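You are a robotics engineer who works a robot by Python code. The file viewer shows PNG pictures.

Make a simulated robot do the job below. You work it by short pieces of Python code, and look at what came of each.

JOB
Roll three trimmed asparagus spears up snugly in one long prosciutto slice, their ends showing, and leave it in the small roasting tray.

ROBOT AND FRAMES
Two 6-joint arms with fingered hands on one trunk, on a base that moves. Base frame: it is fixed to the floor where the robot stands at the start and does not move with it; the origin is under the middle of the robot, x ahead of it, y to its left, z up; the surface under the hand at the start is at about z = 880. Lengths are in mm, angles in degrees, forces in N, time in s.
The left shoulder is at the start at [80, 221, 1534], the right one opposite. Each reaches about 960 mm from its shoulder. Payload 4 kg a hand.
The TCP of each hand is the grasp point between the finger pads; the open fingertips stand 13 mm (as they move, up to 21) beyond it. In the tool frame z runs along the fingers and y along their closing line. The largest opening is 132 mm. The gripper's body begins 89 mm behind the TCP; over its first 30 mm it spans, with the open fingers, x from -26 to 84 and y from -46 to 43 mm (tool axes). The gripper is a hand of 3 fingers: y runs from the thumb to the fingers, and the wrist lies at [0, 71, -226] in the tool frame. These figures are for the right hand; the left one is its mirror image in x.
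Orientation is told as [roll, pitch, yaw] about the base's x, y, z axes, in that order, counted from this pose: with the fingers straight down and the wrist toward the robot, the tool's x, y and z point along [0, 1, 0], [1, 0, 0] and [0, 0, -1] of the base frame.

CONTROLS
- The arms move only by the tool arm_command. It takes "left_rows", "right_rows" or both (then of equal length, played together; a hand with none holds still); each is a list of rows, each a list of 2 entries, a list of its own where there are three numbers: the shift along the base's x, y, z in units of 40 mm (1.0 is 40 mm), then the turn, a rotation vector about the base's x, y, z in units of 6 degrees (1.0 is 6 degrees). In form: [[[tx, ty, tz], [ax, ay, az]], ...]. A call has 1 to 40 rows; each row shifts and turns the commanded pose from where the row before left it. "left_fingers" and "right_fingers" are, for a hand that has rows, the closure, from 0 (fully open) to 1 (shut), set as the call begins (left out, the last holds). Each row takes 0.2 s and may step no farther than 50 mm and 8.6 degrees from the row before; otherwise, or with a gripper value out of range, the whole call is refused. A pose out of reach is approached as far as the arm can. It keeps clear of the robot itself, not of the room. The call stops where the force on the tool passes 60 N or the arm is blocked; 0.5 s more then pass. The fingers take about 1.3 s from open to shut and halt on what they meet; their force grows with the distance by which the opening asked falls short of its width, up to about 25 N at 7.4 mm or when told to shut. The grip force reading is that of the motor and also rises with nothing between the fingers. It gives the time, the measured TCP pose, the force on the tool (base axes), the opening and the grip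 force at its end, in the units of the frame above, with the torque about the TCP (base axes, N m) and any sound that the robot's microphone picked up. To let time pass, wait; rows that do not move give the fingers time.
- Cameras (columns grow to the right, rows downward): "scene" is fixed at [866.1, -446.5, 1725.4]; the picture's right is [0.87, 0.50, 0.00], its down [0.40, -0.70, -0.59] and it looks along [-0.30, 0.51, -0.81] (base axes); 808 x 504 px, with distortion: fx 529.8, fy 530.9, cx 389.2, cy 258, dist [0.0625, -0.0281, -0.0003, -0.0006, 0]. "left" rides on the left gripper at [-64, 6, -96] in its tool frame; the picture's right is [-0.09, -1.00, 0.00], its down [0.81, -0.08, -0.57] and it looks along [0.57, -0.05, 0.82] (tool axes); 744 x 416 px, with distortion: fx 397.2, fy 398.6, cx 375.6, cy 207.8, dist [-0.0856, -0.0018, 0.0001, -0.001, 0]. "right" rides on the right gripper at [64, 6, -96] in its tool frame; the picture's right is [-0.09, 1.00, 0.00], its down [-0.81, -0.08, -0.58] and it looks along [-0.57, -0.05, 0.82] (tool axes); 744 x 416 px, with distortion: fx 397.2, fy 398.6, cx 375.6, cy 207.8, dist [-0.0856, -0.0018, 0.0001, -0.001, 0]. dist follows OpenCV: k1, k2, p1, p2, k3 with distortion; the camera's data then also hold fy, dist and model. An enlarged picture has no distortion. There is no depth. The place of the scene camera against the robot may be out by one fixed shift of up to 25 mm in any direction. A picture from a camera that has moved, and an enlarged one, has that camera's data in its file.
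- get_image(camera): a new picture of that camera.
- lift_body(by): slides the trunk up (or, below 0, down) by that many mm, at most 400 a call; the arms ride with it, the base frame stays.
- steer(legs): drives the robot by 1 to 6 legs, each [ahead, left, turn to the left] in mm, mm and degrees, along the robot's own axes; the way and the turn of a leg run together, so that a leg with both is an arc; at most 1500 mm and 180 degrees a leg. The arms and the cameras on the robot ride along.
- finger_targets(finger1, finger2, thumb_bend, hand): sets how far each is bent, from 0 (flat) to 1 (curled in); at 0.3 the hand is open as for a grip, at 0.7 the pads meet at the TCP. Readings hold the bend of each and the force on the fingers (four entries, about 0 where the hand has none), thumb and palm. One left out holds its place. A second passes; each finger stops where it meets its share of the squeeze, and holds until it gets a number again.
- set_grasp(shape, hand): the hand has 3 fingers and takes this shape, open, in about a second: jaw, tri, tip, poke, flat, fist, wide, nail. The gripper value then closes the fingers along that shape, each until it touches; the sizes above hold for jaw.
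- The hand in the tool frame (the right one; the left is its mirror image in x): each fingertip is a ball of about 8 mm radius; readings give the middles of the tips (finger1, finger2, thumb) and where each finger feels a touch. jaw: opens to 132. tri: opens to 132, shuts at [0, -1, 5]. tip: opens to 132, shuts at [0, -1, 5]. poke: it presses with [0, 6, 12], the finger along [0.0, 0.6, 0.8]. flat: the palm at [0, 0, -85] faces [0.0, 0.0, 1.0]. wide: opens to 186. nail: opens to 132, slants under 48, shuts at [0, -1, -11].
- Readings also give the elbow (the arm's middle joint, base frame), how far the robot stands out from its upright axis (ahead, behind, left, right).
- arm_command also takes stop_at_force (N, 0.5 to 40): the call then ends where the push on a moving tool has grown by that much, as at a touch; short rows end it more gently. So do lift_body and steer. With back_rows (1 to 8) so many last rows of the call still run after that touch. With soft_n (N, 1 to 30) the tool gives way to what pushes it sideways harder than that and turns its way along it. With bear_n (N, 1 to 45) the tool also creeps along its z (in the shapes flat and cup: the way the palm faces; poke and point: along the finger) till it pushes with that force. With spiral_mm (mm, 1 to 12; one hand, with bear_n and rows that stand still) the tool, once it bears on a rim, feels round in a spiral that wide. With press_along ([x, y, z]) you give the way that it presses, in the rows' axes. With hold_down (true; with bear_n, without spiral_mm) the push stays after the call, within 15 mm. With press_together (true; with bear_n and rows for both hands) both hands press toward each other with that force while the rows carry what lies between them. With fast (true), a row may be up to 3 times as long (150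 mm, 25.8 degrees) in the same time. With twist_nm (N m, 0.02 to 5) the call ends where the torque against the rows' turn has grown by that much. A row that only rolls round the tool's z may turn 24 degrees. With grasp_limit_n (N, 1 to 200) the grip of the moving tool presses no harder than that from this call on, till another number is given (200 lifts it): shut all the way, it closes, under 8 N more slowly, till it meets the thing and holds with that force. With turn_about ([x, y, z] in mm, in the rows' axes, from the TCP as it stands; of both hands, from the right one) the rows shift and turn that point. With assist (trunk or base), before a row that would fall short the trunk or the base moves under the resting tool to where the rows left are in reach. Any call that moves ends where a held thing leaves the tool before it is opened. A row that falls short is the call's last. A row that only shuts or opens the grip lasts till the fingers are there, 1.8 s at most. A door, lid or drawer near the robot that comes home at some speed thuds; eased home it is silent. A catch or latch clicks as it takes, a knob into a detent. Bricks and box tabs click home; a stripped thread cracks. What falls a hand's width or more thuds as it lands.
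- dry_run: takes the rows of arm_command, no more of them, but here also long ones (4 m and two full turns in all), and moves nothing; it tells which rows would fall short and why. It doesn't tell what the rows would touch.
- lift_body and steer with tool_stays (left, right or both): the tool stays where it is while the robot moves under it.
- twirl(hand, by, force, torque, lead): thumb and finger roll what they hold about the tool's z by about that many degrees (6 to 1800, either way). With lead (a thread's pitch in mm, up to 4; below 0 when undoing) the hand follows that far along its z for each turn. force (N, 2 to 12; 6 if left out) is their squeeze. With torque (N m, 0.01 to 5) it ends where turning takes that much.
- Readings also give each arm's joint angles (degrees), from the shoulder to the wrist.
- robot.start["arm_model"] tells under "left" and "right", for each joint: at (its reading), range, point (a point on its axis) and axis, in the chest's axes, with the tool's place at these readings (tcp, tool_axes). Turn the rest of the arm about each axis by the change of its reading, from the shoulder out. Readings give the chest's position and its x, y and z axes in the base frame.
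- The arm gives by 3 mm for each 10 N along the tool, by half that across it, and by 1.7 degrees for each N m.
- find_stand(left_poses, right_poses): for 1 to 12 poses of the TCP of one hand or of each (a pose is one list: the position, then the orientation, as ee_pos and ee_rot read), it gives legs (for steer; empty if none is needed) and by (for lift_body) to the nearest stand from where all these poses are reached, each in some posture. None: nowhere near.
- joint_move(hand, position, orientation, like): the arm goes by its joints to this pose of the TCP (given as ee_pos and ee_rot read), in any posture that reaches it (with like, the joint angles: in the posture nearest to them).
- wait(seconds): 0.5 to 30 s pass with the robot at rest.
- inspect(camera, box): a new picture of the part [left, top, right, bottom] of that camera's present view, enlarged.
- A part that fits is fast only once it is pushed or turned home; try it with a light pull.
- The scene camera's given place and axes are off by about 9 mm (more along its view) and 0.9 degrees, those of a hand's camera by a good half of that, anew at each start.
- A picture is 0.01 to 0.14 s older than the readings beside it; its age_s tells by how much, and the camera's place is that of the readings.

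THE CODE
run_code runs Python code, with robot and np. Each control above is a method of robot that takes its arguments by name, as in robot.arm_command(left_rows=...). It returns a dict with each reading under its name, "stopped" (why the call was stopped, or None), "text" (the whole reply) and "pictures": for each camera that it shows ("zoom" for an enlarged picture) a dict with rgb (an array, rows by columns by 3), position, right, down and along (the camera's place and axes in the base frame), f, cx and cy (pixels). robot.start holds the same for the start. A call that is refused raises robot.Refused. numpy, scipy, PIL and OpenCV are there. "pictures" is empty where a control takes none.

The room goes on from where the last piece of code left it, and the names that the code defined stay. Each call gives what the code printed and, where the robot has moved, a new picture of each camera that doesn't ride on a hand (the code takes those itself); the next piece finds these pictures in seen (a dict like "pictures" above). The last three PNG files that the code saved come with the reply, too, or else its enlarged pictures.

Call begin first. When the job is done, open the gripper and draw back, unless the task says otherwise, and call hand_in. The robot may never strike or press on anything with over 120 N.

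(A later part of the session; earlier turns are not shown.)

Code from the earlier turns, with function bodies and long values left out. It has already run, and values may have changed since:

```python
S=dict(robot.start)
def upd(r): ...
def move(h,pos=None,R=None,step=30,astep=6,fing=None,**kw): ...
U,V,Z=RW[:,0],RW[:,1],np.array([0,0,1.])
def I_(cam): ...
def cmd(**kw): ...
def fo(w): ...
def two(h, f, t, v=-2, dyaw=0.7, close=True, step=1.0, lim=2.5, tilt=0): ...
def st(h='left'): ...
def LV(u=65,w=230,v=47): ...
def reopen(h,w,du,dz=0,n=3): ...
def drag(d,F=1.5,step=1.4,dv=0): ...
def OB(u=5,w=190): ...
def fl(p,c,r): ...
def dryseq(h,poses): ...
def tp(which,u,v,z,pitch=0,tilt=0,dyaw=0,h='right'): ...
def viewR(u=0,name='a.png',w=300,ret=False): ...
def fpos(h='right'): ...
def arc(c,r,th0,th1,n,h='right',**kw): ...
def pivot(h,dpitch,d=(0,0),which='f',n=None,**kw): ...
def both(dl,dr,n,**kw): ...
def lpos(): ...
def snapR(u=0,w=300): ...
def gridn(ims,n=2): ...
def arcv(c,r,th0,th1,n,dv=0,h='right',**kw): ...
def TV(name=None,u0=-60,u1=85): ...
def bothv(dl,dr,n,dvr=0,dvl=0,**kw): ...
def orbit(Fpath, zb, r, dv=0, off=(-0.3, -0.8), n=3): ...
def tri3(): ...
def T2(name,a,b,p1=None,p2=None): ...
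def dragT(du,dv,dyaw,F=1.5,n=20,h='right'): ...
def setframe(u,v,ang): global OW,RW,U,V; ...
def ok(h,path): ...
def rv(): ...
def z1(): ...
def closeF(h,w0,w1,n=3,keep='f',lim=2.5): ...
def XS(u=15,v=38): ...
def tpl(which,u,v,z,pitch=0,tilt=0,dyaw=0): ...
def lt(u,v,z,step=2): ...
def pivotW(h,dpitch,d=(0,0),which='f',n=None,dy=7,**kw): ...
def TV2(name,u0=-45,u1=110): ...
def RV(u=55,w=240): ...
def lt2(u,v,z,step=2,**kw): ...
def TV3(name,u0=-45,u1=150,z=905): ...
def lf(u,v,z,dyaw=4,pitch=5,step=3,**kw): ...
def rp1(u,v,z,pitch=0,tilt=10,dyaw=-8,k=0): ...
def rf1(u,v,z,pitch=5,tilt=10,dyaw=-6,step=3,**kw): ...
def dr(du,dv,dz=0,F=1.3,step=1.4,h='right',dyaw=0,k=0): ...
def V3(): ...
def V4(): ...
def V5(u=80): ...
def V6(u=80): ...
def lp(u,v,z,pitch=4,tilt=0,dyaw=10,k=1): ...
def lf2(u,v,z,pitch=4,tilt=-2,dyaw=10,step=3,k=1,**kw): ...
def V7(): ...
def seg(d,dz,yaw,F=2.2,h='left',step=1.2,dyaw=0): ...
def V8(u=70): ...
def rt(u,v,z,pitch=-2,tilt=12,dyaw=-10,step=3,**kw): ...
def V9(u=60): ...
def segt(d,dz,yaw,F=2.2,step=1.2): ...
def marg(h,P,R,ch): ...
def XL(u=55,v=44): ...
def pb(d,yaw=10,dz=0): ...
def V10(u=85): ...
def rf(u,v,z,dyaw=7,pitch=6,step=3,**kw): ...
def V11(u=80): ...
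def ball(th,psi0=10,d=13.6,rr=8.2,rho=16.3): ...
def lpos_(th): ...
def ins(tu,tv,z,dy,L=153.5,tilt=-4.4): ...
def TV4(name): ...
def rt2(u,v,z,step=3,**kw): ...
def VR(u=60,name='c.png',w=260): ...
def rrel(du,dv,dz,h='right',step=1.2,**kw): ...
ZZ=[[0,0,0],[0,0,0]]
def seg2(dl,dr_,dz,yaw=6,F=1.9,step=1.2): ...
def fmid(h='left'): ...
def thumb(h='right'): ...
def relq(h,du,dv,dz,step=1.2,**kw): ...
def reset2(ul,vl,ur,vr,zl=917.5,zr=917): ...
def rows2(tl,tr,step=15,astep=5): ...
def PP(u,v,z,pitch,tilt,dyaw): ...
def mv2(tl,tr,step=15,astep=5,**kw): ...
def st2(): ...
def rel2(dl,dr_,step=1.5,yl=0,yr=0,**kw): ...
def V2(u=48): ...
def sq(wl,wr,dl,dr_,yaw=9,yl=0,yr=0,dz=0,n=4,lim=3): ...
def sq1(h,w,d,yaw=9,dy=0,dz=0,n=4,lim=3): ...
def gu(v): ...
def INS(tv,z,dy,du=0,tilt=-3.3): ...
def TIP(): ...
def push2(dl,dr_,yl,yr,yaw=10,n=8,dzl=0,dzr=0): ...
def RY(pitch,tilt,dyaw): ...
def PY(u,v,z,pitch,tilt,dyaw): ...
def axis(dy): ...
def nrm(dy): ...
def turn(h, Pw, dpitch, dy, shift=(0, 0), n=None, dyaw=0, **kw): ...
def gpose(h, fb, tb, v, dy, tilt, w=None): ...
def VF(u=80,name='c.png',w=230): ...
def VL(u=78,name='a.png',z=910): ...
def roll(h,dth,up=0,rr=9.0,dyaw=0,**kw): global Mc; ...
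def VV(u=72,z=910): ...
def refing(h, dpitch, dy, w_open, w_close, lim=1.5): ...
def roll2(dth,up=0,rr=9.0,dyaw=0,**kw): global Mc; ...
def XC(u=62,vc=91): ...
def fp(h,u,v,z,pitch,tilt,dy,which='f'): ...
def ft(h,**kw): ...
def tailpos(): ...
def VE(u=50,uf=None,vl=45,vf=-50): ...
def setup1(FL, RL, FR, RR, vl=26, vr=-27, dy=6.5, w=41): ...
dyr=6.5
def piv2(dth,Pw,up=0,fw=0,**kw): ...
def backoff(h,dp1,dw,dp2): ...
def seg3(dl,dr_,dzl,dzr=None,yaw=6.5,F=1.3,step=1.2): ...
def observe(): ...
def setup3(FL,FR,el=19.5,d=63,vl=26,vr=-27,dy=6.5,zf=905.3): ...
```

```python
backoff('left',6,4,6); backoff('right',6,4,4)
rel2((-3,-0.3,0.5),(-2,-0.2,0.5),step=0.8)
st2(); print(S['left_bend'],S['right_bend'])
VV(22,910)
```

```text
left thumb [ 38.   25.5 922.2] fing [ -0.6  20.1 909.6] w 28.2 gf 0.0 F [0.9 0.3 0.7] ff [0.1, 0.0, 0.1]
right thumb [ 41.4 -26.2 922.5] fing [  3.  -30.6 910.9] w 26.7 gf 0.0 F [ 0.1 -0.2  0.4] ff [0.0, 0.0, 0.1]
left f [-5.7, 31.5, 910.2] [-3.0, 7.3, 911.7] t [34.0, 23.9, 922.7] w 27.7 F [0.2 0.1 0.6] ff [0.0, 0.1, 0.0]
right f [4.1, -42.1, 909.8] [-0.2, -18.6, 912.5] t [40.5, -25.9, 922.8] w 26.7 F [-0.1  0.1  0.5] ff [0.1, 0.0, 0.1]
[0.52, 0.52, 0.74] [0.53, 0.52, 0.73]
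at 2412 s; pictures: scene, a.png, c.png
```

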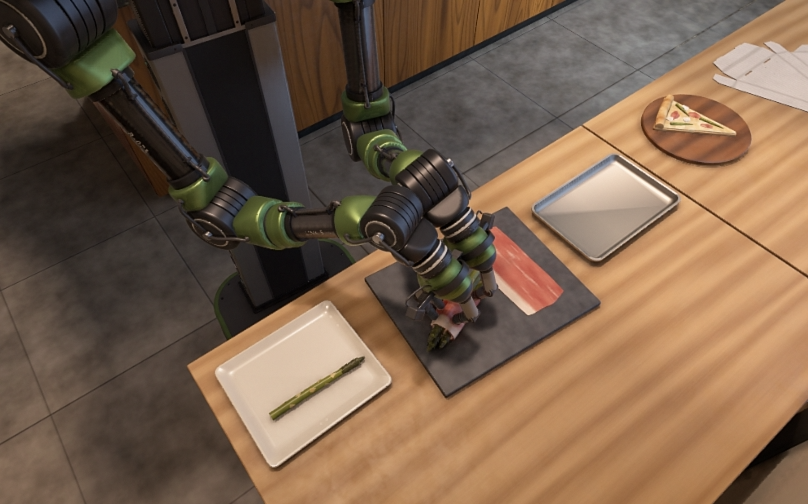

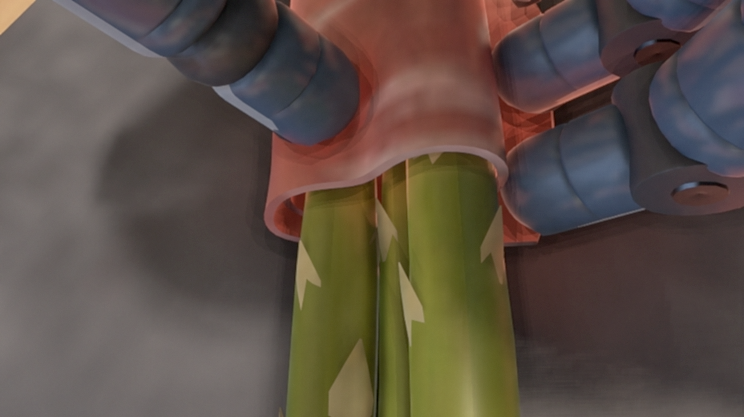

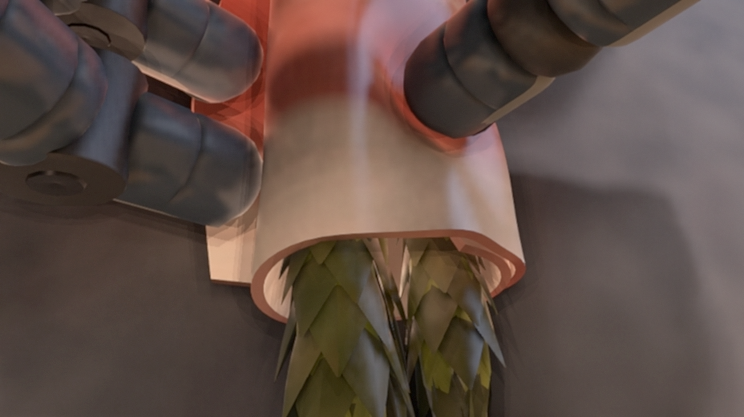

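```python
turn('left',thumb('left'),5,dyr)
r=cmd(left_rows=[[list((Z*2+nrm(dyr)*0.5)/40),[0,0,0]]]*3+[[list((Z*5)/40),[0,0,0]]]*5,left_fingers=fo(52))
st2()
move('left',*fp('left',15,24,946,3,-5,6.5),step=4,astep=3,stop_at_force=3)
st2()
VV(22,912)
```

```text
left f [-1.9, 33.1, 943.5] [1.0, 10.2, 946.1] t [66.3, 29.4, 954.2] w 52.3 F [-1.  -0.5  0.5] ff [0.0, 0.1, 0.0]
right f [4.1, -42.1, 909.6] [-0.2, -18.6, 912.3] t [40.5, -25.9, 922.6] w 26.7 F [ 0.8 -0.1  1.4] ff [0.0, 0.1, 0.0]
left f [13.8, 35.2, 946.6] [16.9, 12.4, 949.5] t [82.9, 31.0, 946.6] w 52.3 F [-0.2 -0.9  0. ] ff [0.0, 0.0, 0.0]
right f [4.3, -41.9, 909.6] [0.0, -18.5, 912.3] t [40.6, -25.8, 922.6] w 26.7 F [ 0.4 -1.3  0.1] ff [0.1, 0.1, 0.0]
at 2417 s; pictures: scene, a.png, c.png
```

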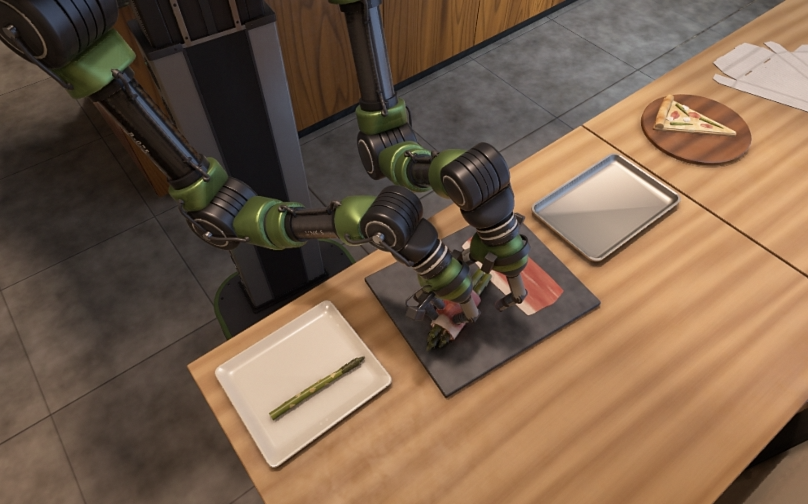

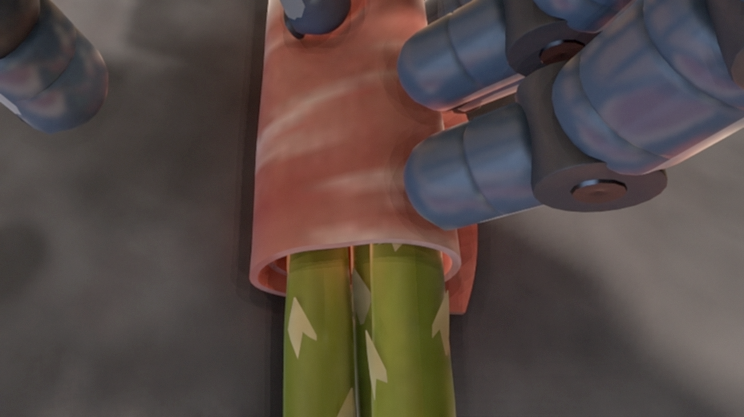

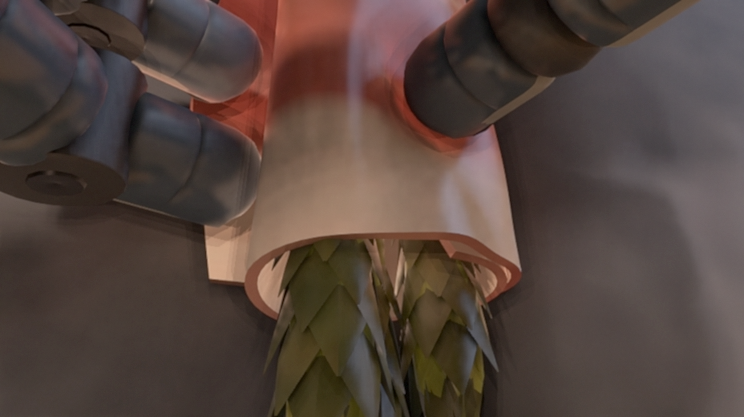

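```python
relq('left',4,0.4,-9,2,stop_at_force=2)
r=cmd(left_rows=[ZZ]*8,bear_n=1.2,press_along=[0,0,-1]); st2()
turn('right',thumb('right'),4,dyr,shift=(-0.5,0.5))
r=cmd(right_rows=[[list((Z*2+nrm(dyr)*0.5)/40),[0,0,0]]]*3+[[list((Z*5)/40),[0,0,0]]]*5,right_fingers=fo(52))
move('right',*fp('right',23,-28,946,3,5,6.5),step=4,astep=3,stop_at_force=3)
st2()
VV(22,912)
```

```text
left f [17.0, 33.8, 933.3] [20.2, 11.0, 936.2] t [86.1, 29.7, 933.3] w 52.3 F [0.1 0.2 0.1] ff [0.1, 0.0, 0.0]
right f [4.1, -42.0, 909.7] [-0.2, -18.5, 912.4] t [40.4, -25.8, 922.7] w 26.7 F [0.8 0.5 1. ] ff [0.1, 0.0, 0.0]
NOTE: ['stopped in row 3 (right hand): the held thing left the tool; the commanded pose is now the measured one']
left f [16.7, 34.5, 933.0] [20.2, 11.2, 936.2] t [86.1, 29.9, 933.1] w 51.7 F [ 0.3 -0.3  1.7] ff [0.0, 0.1, 0.0]
right f [26.0, -40.4, 945.3] [22.3, -17.3, 948.8] t [92.3, -21.6, 945.8] w 51.9 F [ 0.   0.9 -0.4] ff [0.1, 0.0, 0.1]
at 2426 s; pictures: scene, a.png, c.png
```

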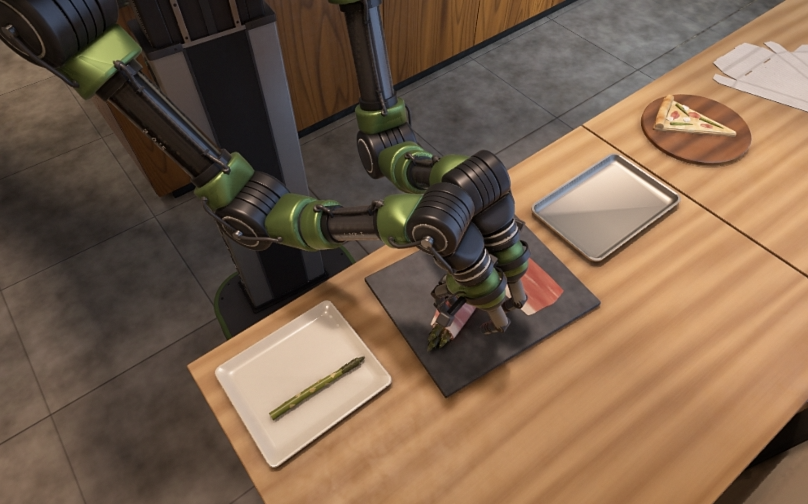

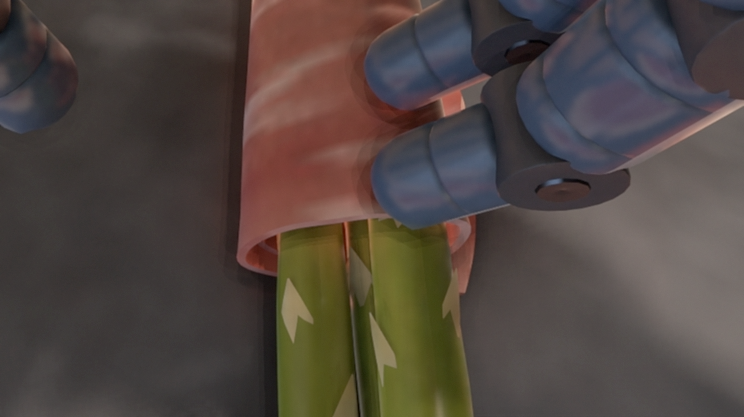

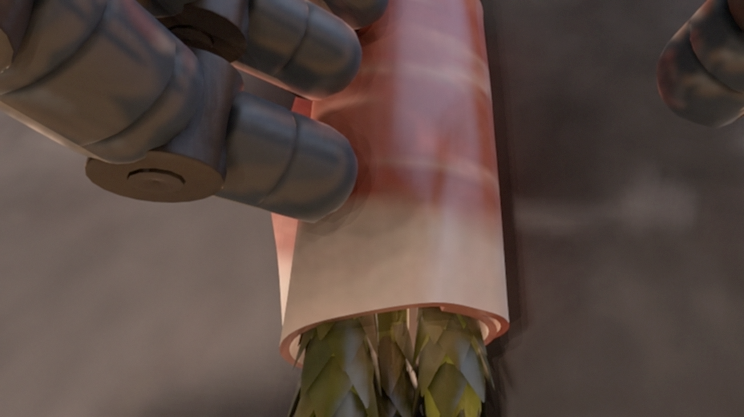

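```python
relq('right',0,0,-8,2,stop_at_force=2)
r=cmd(left_rows=[ZZ]*8,right_rows=[ZZ]*8,bear_n=1.2,press_along=[0,0,-1]); st2()
seg3(5,6,-1,-1)
VV(18,912)
```

```text
left f [17.8, 34.2, 933.3] [20.5, 11.0, 935.8] t [86.4, 29.8, 932.7] w 52.6 F [ 0.9 -0.6  1.1] ff [0.0, 0.0, 0.0]
right f [25.8, -39.4, 932.9] [22.1, -16.3, 936.4] t [92.1, -20.6, 933.4] w 51.9 F [ 0.3  0.7 -0.1] ff [0.1, 0.1, 0.0]
left f [9.7, 33.0, 934.0] [14.0, 9.5, 935.9] t [80.0, 28.2, 932.8] w 52.7 F [-0.2  0.6  0.9] ff [0.1, 0.0, 0.0]
right f [18.2, -40.3, 934.3] [15.5, -16.3, 935.6] t [85.6, -20.5, 932.6] w 52.3 F [ 0.2 -0.9  0.4] ff [0.1, 0.0, 0.0]
at 2431 s; pictures: scene, a.png, c.png
```

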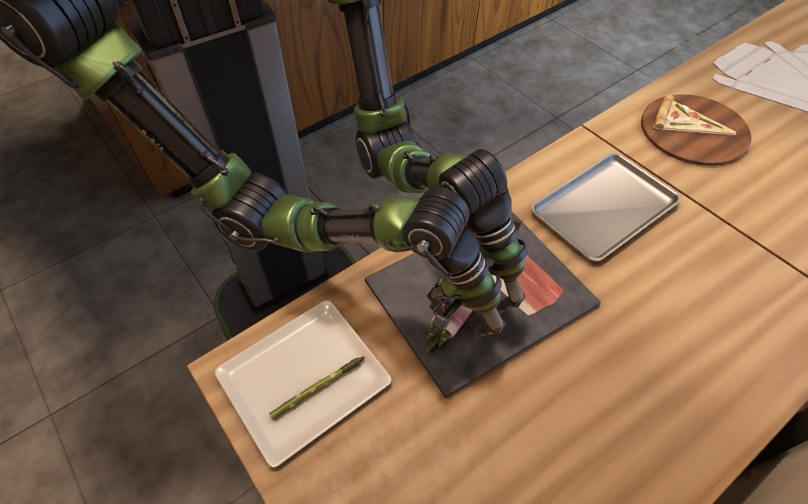

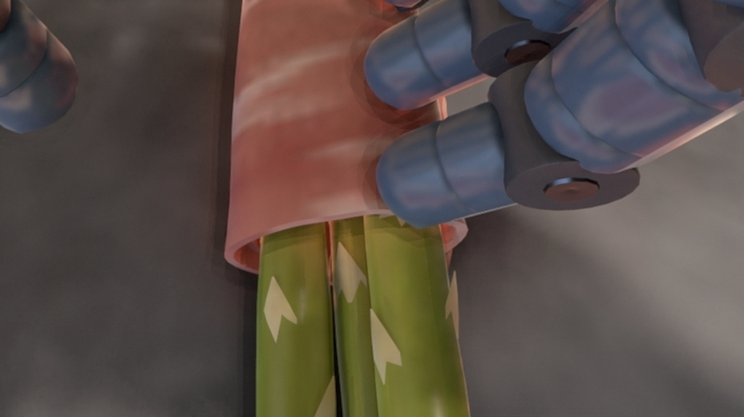

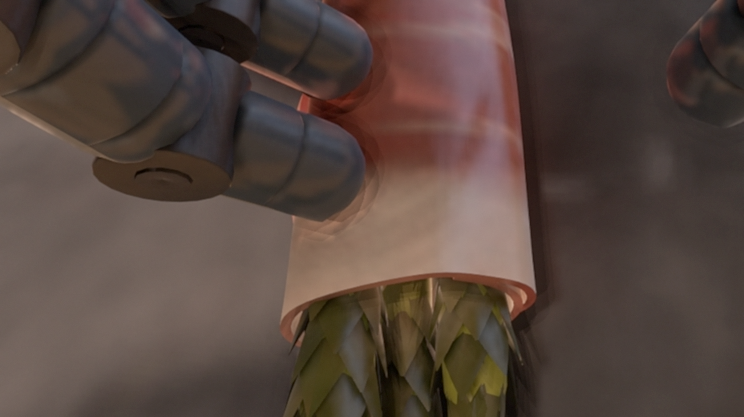

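```python
seg3(7,7,-2.5,-2.5)
seg3(5,5,-3.5,-3.5,F=1.4)
VV(10,912)
```

```text
left f [4.5, 33.7, 933.5] [8.2, 10.6, 935.4] t [74.1, 29.3, 932.3] w 52.6 F [-0.3 -0.1  0.9] ff [0.0, 0.1, 0.1]
right f [10.3, -43.2, 930.9] [7.6, -19.2, 932.2] t [77.7, -23.4, 929.0] w 52.5 F [0.3 0.3 1.9] ff [0.1, 0.0, 0.0]
left f [-1.3, 32.9, 930.5] [2.2, 9.2, 933.7] t [68.2, 28.0, 930.8] w 51.8 F [-1.1 -0.5  1.3] ff [0.0, 0.1, 0.0]
right f [4.7, -42.1, 928.2] [2.1, -18.1, 929.5] t [72.2, -22.6, 926.5] w 52.6 F [-1.1  0.2  0. ] ff [0.1, 0.1, 0.0]
at 2435 s; pictures: scene, a.png, c.png
```

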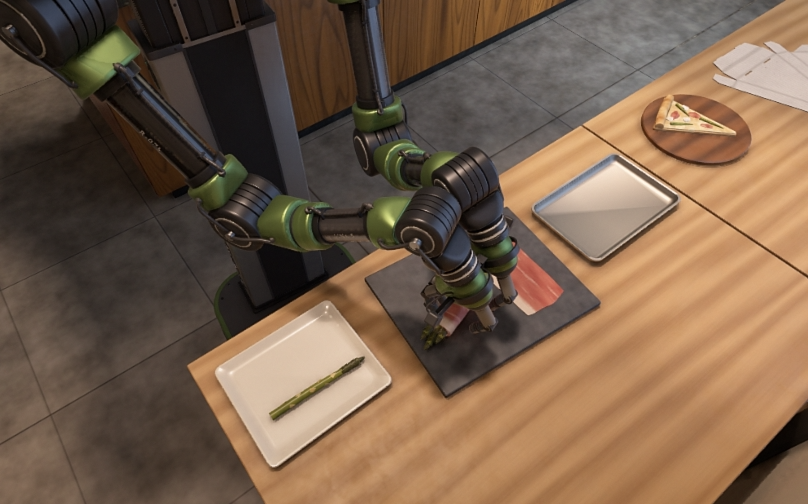

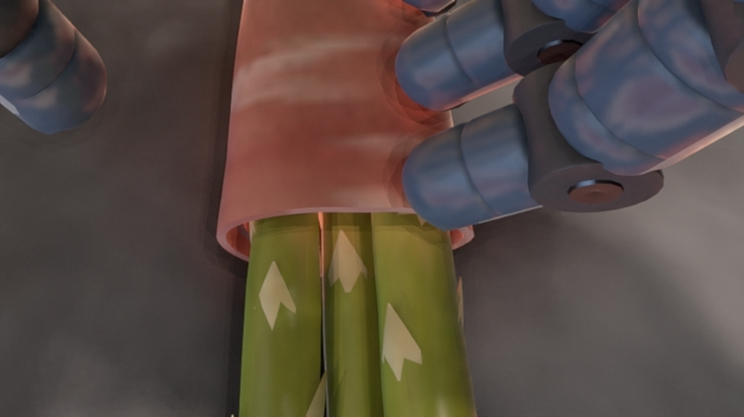

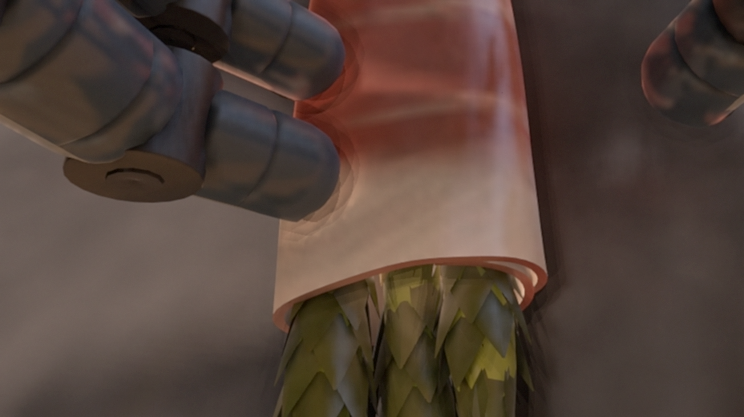

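```python
seg3(3.5,3.5,-4.5,-4,F=1.5,step=0.7)
VV(8,912)
```

```text
left f [-3.3, 34.1, 928.0] [-0.3, 9.6, 930.2] t [65.6, 28.3, 927.3] w 52.5 F [0.4 0.1 1.1] ff [0.0, 0.0, 0.0]
right f [0.8, -42.7, 921.7] [-1.3, -18.9, 925.8] t [69.4, -22.8, 922.1] w 52.6 F [-0.3  0.3  0.7] ff [0.0, 0.1, 0.0]
at 2440 s; pictures: scene, a.png, c.png
```

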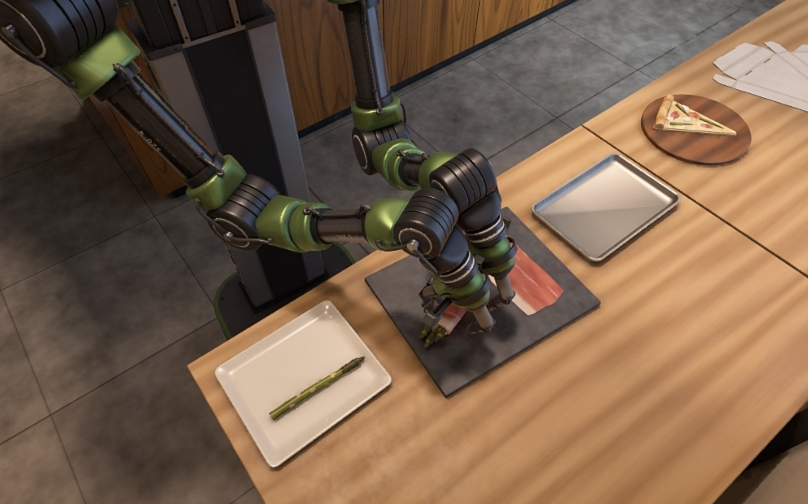

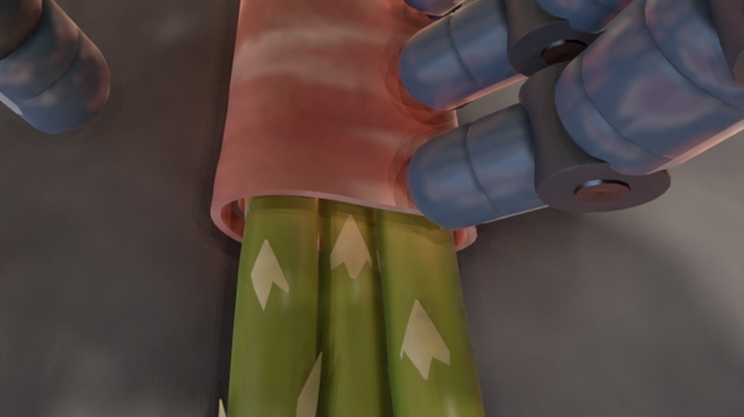

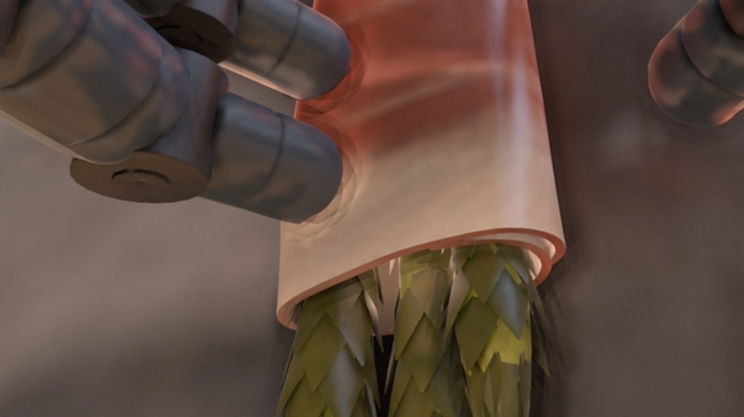

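```python
print(S['left_bend'],S['right_bend'])
print(ok('left',[fp('left',-2,22,929,18,-5,6.5)]),ok('right',[fp('right',0,-30,924,14,5,6.5)]))
turn('left',fmid('left'),13,dyr); turn('right',fmid('right'),9,dyr); st2()
VV(14,912)
```

```text
[0.54, 0.54, 0.54] [0.54, 0.54, 0.54]
(2, 'every row is in reach') (2, 'every row is in reach')
left f [-2.3, 34.3, 927.2] [1.2, 9.9, 929.3] t [64.7, 28.4, 911.3] w 52.4 F [-0.1  0.8  0.6] ff [0.0, 0.1, 0.1]
right f [2.6, -43.0, 923.8] [-0.2, -19.3, 925.6] t [68.3, -23.7, 912.1] w 53.0 F [-0.4 -0.4  0. ] ff [0.1, 0.1, 0.1]
at 2444 s; pictures: scene, a.png, c.png
```

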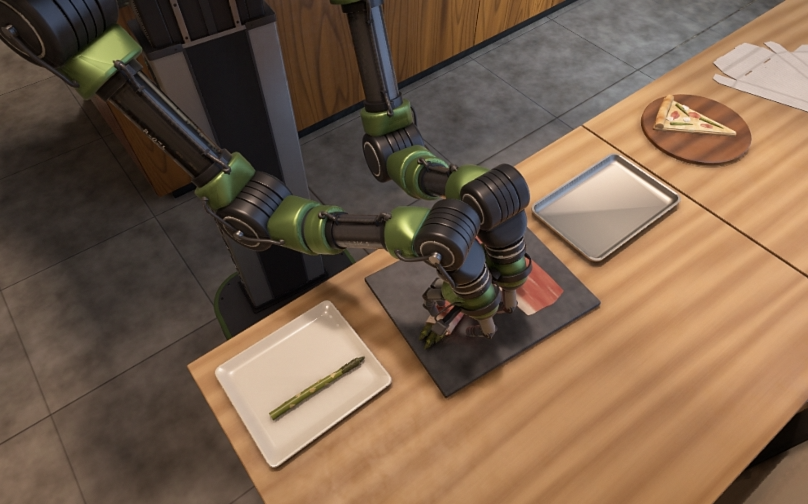

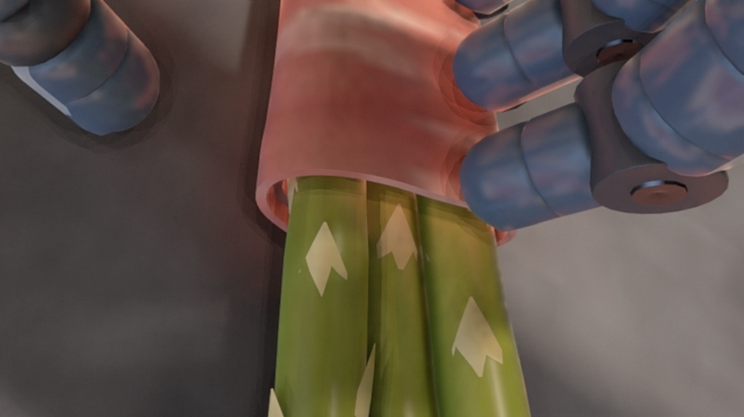

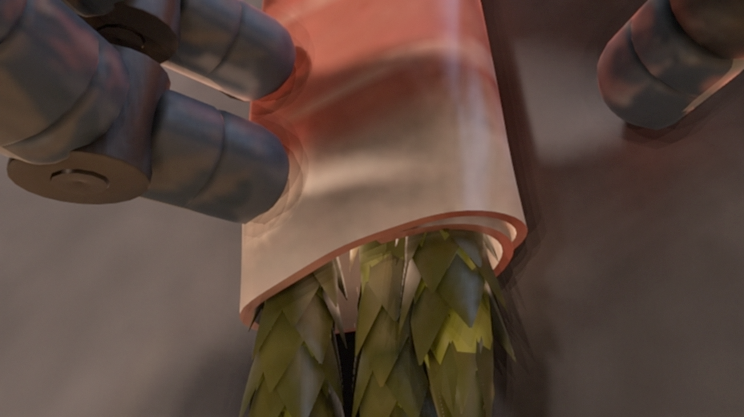

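```python
ft('left',thumb_bend=0.675); ft('right',thumb_bend=0.665)
upd(robot.wait(seconds=2)); st2(); print(S['left_bend'],S['right_bend'])
VV(14,912)
```

```text
left thumb [ 54.4  27.1 911.9] fing [ -0.6  22.  928.3] w 44.8 gf 0.0 F [-0.7  0.5  0.8] ff [0.1, 0.0, 0.0]
[0.54, 0.54, 0.62] [[-13.0, 33.5, 4.8], [11.8, 33.4, 4.8], [0.5, -24.1, 5.6]]
right thumb [ 56.8 -24.7 912.9] fing [  1.3 -31.  924.8] w 42.6 gf 0.0 F [ 0.9 -0.5  0. ] ff [0.1, 0.0, 0.1]
[0.54, 0.54, 0.63] [[11.7, 33.7, 4.7], [-12.2, 34.1, 5.1], [-0.2, -23.2, 5.3]]
left f [-2.3, 34.2, 927.2] [1.2, 9.8, 929.3] t [44.8, 26.8, 916.5] w 34.9 F [0.5 0.  0.3] ff [0.0, 0.0, 0.0]
right f [2.6, -42.9, 923.9] [-0.1, -19.2, 925.6] t [50.0, -25.4, 915.6] w 36.7 F [-0.6  0.4  0.5] ff [0.0, 0.0, 0.0]
[0.54, 0.54, 0.67] [0.54, 0.54, 0.66]
at 2449 s; pictures: scene, a.png, c.png
```

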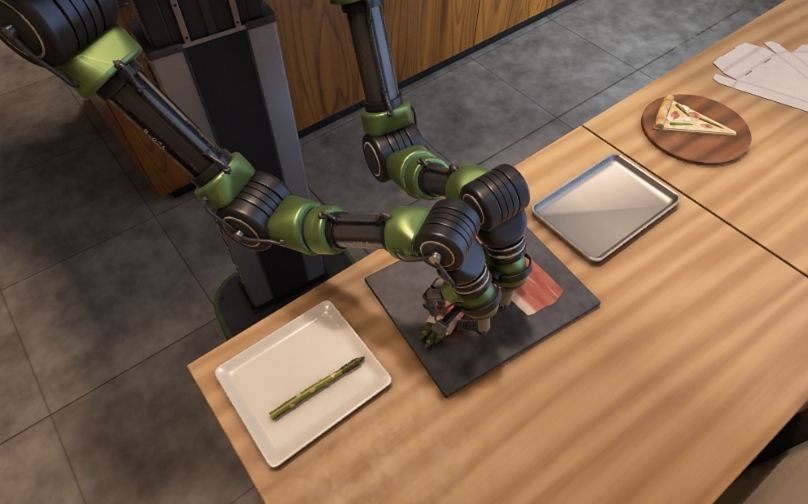

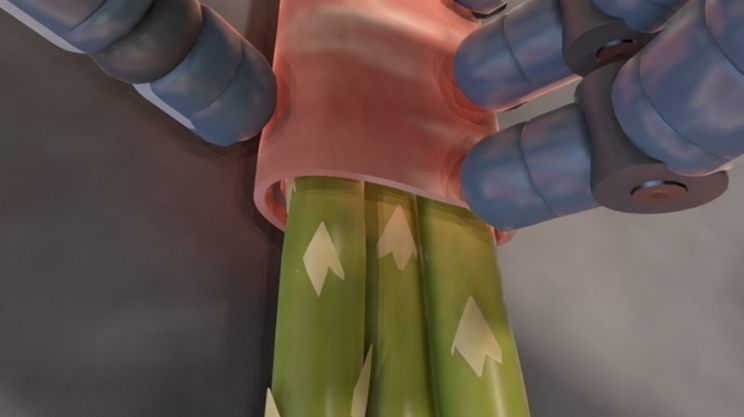

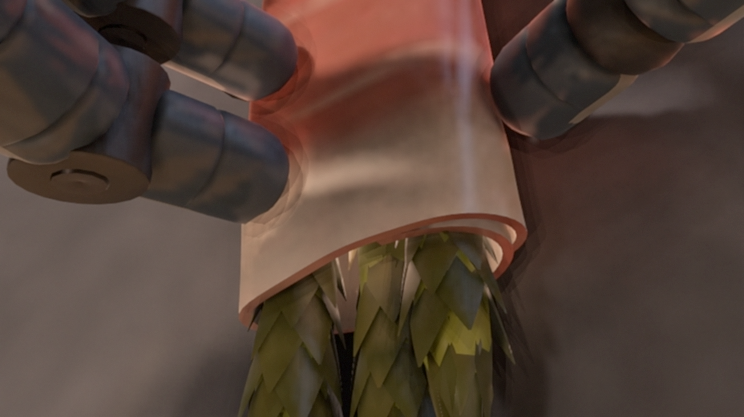

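```python
rel2((-1.5,0,-4.5),(-0.5,0,-3),step=0.8,stop_at_force=3); st2()
ft('left',thumb_bend=0.70); ft('right',thumb_bend=0.70)
upd(robot.wait(seconds=1)); st2(); print(S['left_bend'],S['right_bend'])
VV(12,912)
```

```text
left f [-6.6, 34.7, 921.8] [-1.9, 11.0, 924.4] t [41.6, 28.0, 911.6] w 35.5 F [-0.4  0.4  0.1] ff [0.0, 0.1, 0.1]
right f [2.0, -42.7, 919.9] [-0.8, -19.0, 921.6] t [49.3, -25.1, 911.5] w 36.8 F [-0.2 -0.6  0.2] ff [0.0, 0.1, 0.0]
left thumb [ 38.8  24.9 912.5] fing [ -3.9  20.6 922.6] w 32.2 gf 0.2 F [ 0.8 -0.2  0.4] ff [0.0, 0.1, 0.0]
[0.53, 0.54, 0.69] [[-12.4, 34.6, 5.7], [11.8, 33.4, 4.8], [0.4, -10.0, 3.3]]
right thumb [ 43.9 -25.6 912.2] fing [  0.9 -30.9 920.8] w 31.7 gf 0.1 F [-0.3 -0.4  0.4] ff [0.1, 0.0, 0.1]
[0.54, 0.54, 0.69] [[11.7, 33.7, 4.7], [-12.2, 34.1, 5.1], [-0.6, -10.2, 4.5]]
left f [-6.4, 32.4, 921.2] [-1.8, 8.7, 923.8] t [38.6, 24.9, 912.4] w 31.2 F [-0.6  0.1  0.6] ff [0.1, 0.0, 0.0]
right f [2.3, -42.6, 919.9] [-0.5, -18.9, 921.6] t [44.4, -25.4, 913.2] w 31.0 F [ 0.8  0.4 -0.1] ff [0.1, 0.0, 0.0]
[0.54, 0.54, 0.7] [0.54, 0.54, 0.69]
at 2454 s; pictures: scene, a.png, c.png
```

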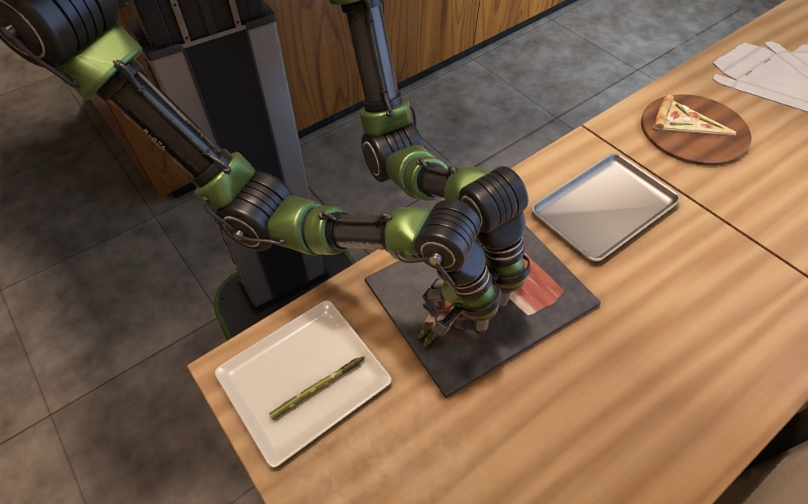

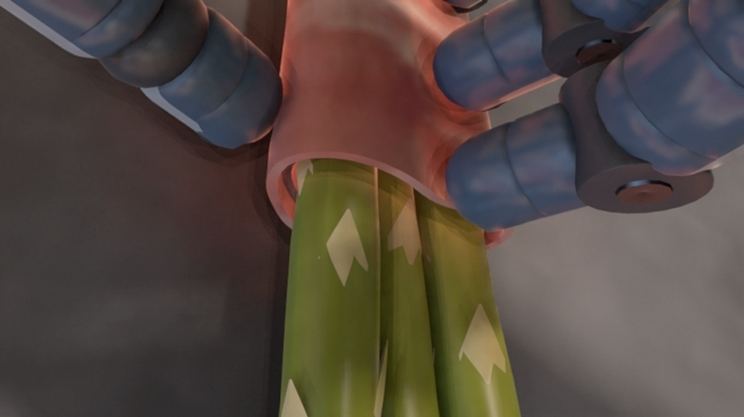

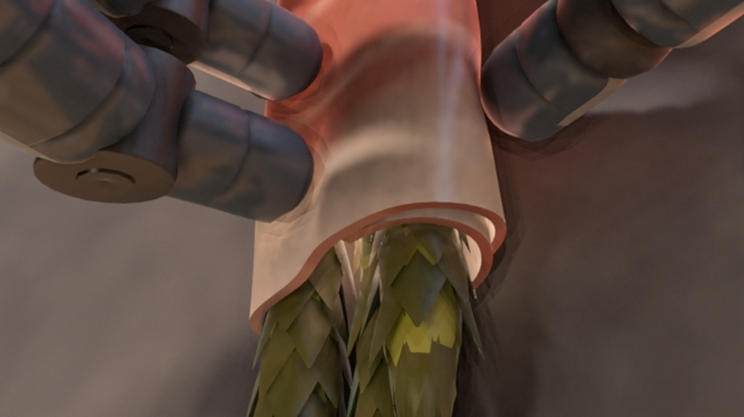

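```python
turn('left',fmid('left'),-9,dyr,shift=(-0.5,-3.5),stop_at_force=3); turn('right',fmid('right'),-7,dyr,shift=(-0.5,-2),stop_at_force=3); st2()
ft('left',thumb_bend=0.735); ft('right',thumb_bend=0.74)
upd(robot.wait(seconds=1)); st2(); print(S['left_bend'],S['right_bend'])
VV(10,912)
```

```text
NOTE: ["stopped in row 6 (left hand): the force on the tool changed by as much as was asked; the commanded pose now lies on the row's line, as far along as the tool got"]
left f [-9.4, 32.2, 919.0] [-4.6, 8.7, 920.3] t [38.1, 25.9, 916.3] w 32.0 F [-0.3  0.3  3.1] ff [0.0, 0.0, 0.0]
right f [0.8, -43.1, 919.8] [-1.3, -18.7, 921.7] t [44.2, -25.2, 918.6] w 31.4 F [-0.9  0.8  1.5] ff [0.0, 0.1, 0.0]
left thumb [ 34.7  26.8 917.1] fing [ -7.   20.8 919.4] w 29.3 gf 0.1 F [ 0.1 -0.5  1.7] ff [0.0, 0.0, 0.0]
[0.53, 0.54, 0.72] [[-11.5, 36.5, 5.2], [11.6, 35.2, 6.0], [-0.9, -6.2, 2.7]]
right thumb [ 39.  -26.3 920.2] fing [ -0.6 -31.2 920.3] w 27.0 gf 0.1 F [0.2 1.1 1.8] ff [0.0, 0.0, 0.1]
[0.53, 0.54, 0.74] [[12.3, 34.6, 4.9], [-12.1, 34.9, 5.3], [-0.5, -5.0, 1.8]]
left f [-9.4, 32.5, 918.8] [-5.3, 9.8, 919.9] t [33.1, 25.0, 918.2] w 28.5 F [-0.1 -0.7  2. ] ff [0.0, 0.0, 0.0]
right f [0.9, -43.2, 919.5] [-2.0, -19.1, 921.2] t [39.1, -26.3, 920.3] w 27.0 F [-0.4  0.4  1.7] ff [0.0, 0.1, 0.0]
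[0.53, 0.54, 0.72] [0.54, 0.54, 0.74]
at 2461 s; pictures: scene, a.png, c.png
```

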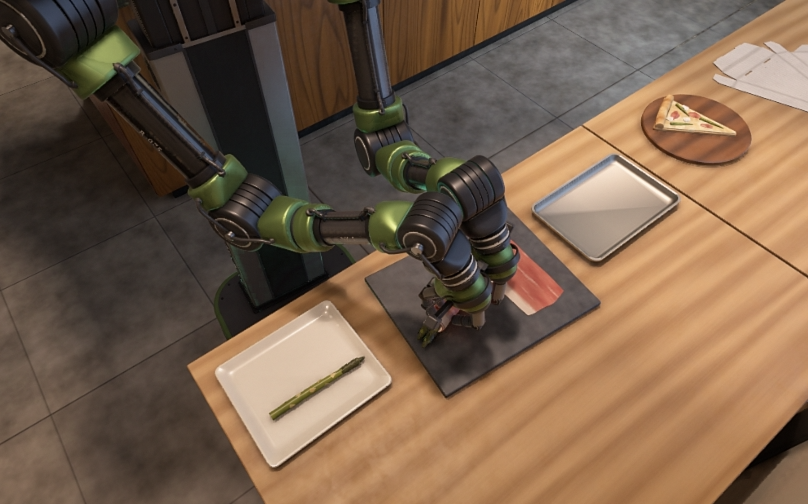

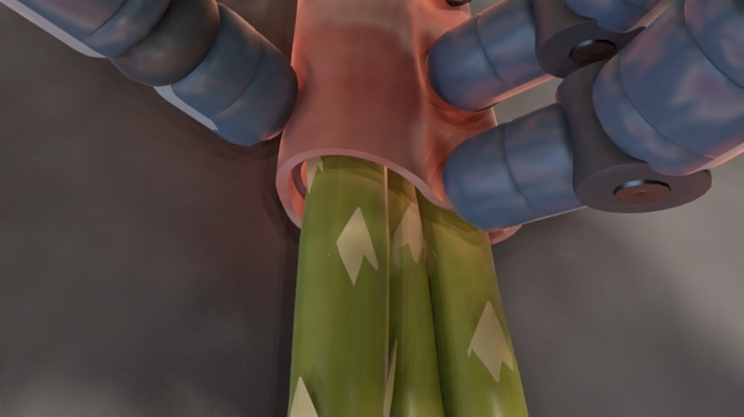

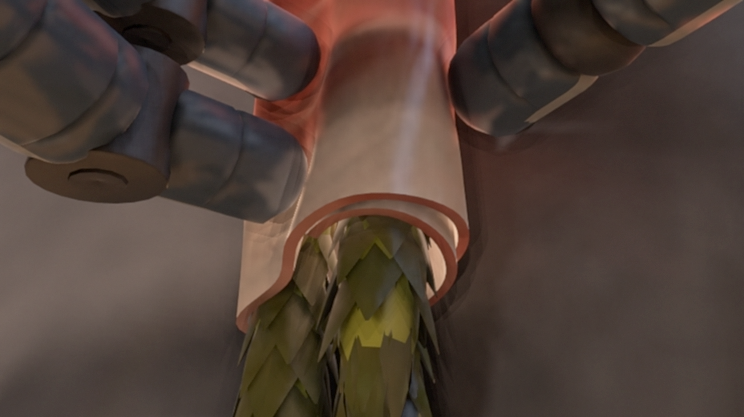

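```python
turn('left',fmid('left'),3,dyr); turn('right',fmid('right'),4,dyr)
ft('left',thumb_bend=0.78); ft('right',thumb_bend=0.77)
upd(robot.wait(seconds=1)); st2(); print(S['left_bend'],S['right_bend'])
VV(8,912)
```

```text
left thumb [ 29.5  25.7 920.1] fing [ -6.9  20.4 920.2] w 23.8 gf 0.0 F [0.1 0.  1.5] ff [0.0, 0.0, 0.0]
[0.53, 0.53, 0.77] [[-11.5, 36.5, 5.2], [12.3, 36.2, 5.8], [-0.3, 0.2, -1.0]]
right thumb [ 37.  -26.  917.7] fing [ -0.7 -30.5 919.1] w 24.4 gf 0.1 F [ 0.9 -0.3  1.7] ff [0.0, 0.0, 0.1]
[0.53, 0.53, 0.75] [[12.2, 35.5, 4.7], [-11.9, 36.6, 5.3], [-0.3, -1.7, 0.6]]
left f [-9.6, 32.8, 919.7] [-5.3, 8.6, 920.9] t [29.5, 25.7, 920.1] w 23.6 F [-0.6 -0.2  2.6] ff [0.0, 0.0, 0.0]
right f [1.1, -42.4, 918.3] [-2.5, -18.6, 920.0] t [37.0, -26.0, 917.7] w 24.5 F [-0.2 -0.6  2.4] ff [0.0, 0.0, 0.1]
[0.53, 0.53, 0.77] [0.53, 0.53, 0.75]
at 2466 s; pictures: scene, a.png, c.png
```

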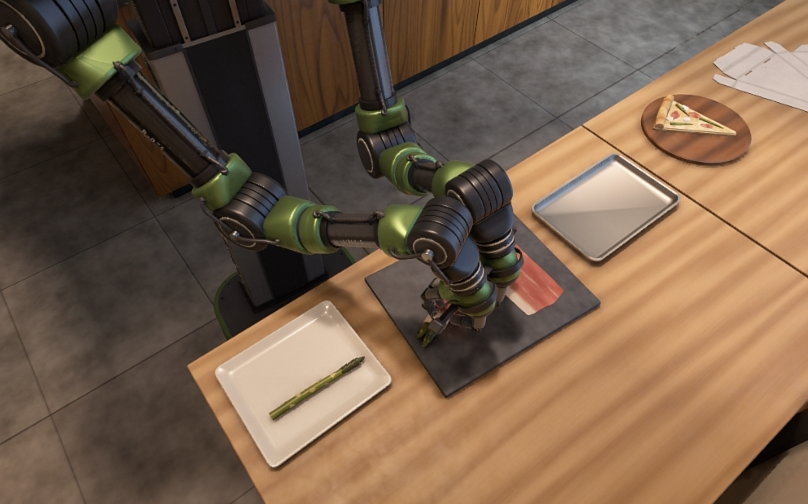

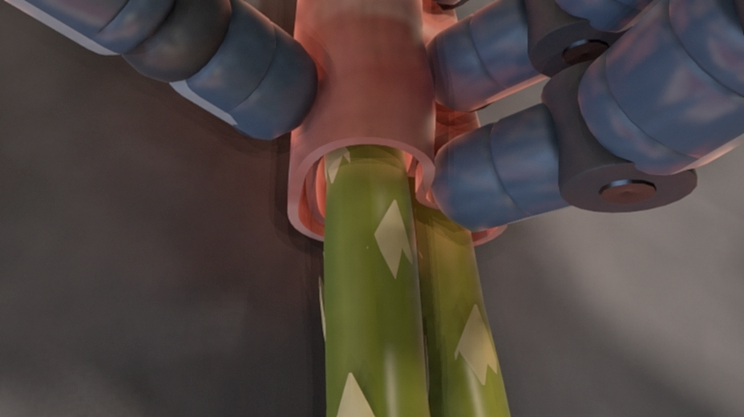

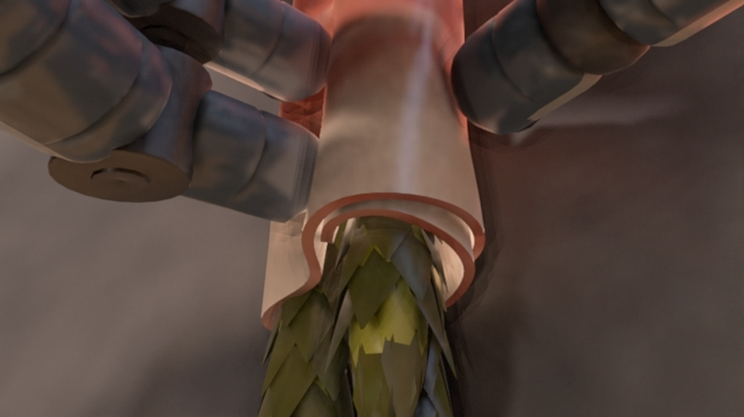

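```python
rel2((-1.5,0,1.5),(-1.5,0,1.8),step=0.8)
rel2((-5,-0.5,0),(-5,-0.5,0),step=0.8,stop_at_force=3); st2()
VV(4,912)
```

```text
left f [-14.8, 33.2, 921.1] [-12.8, 8.6, 922.1] t [21.1, 25.6, 922.0] w 22.8 F [0.8 0.9 0.9] ff [0.0, 0.0, 0.1]
right f [-5.8, -43.1, 919.6] [-9.2, -19.0, 920.8] t [30.0, -26.9, 920.0] w 24.0 F [-0.3 -1.2  0.3] ff [0.1, 0.1, 0.1]
at 2469 s; pictures: scene, a.png, c.png
```

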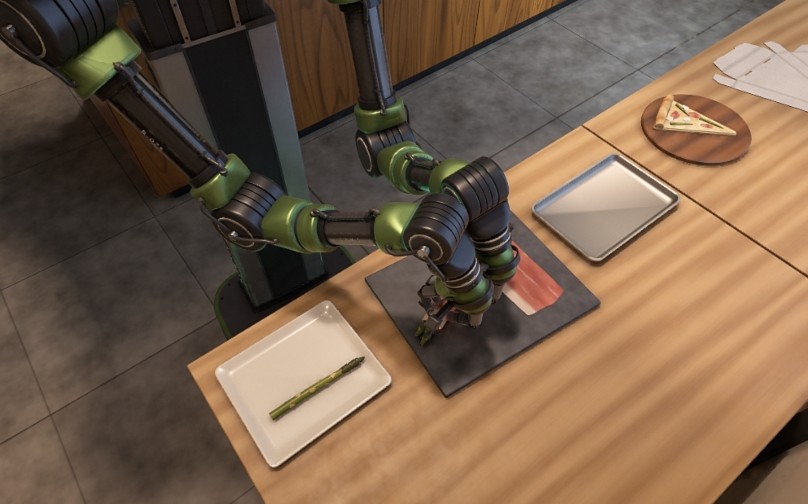

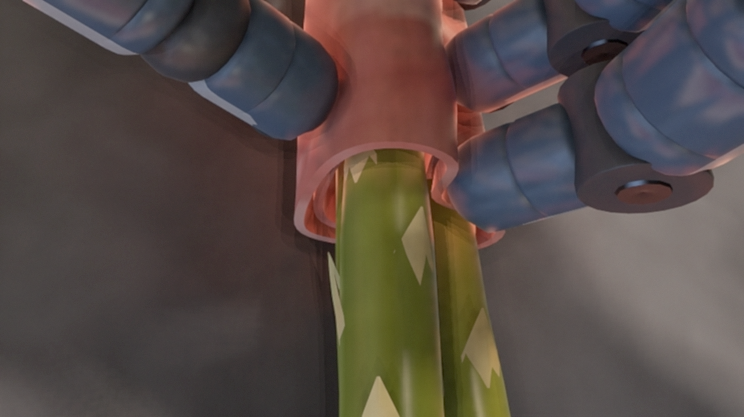

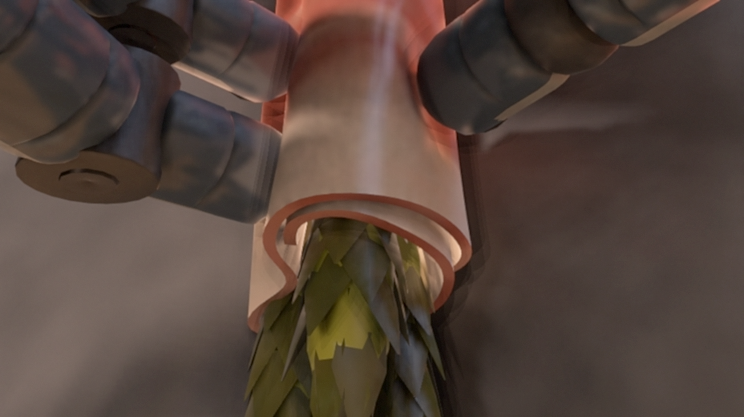

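```python
rel2((-2,-0.2,-0.3),(-1,-0.1,0),step=0.7,stop_at_force=3); upd(robot.wait(seconds=10)); st2()
rel2((-2,0,3),(-2,0,3),n=4,left_fingers=fo(45),right_fingers=fo(45))
rel2((0,0,25),(0,0,25),step=5); st2()
def observe(u=0):
    mv2(PP(u+5,70,975,0,-15,9),PP(u+15,-75,975,0,15,0),left_fingers=0,right_fingers=0)
    mv2(PP(u-3,160,975,0,-42,9),PP(u+22,-155,975,-6,40,-4))
    mv2(PP(u-3,160,930,0,-42,9),PP(u+22,-155,940,-6,40,-4))
print(ok('left',[PP(-3,160,930,0,-42,9)]),ok('right',[PP(22,-155,940,-6,40,-4)]))
```

```text
left f [-18.0, 33.1, 921.1] [-16.1, 8.5, 922.1] t [17.9, 25.5, 922.0] w 22.8 F [ 0.9 -0.7 -0.1] ff [0.1, 0.0, 0.0]
right f [-8.8, -42.6, 920.7] [-12.1, -18.5, 922.0] t [27.0, -26.4, 921.2] w 23.5 F [-0.4 -0.2  0.3] ff [0.0, 0.0, 0.0]
left f [-14.1, 30.3, 949.1] [-11.3, 7.0, 950.9] t [48.2, 25.3, 940.5] w 46.0 F [-0.1 -0.8  0.1] ff [0.1, 0.0, 0.0]
right f [-3.1, -44.2, 947.0] [-6.1, -20.5, 949.1] t [56.9, -24.8, 939.6] w 46.1 F [0.2 1.4 0.1] ff [0.0, 0.1, 0.0]
(5, 'every row is in reach') (5, 'every row is in reach')
at 2483 s; pictures: scene
```

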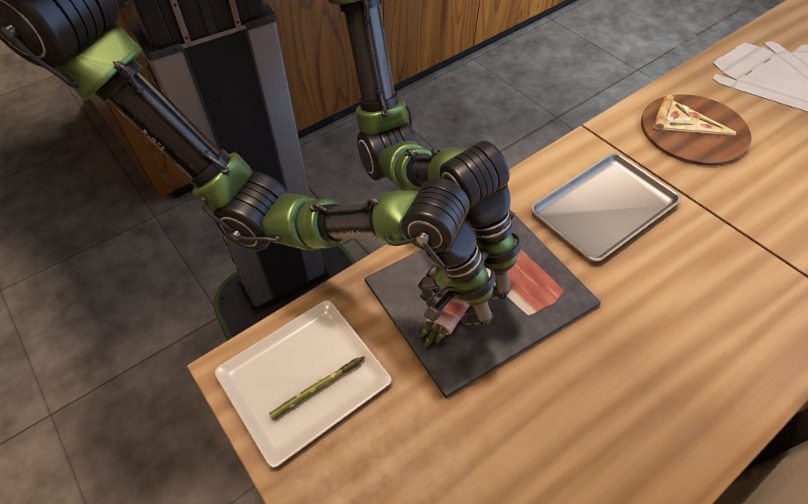

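```python
observe(2)
VE(4)
```

```text
at 2488 s; pictures: scene, a.png, b.png, c.png
```

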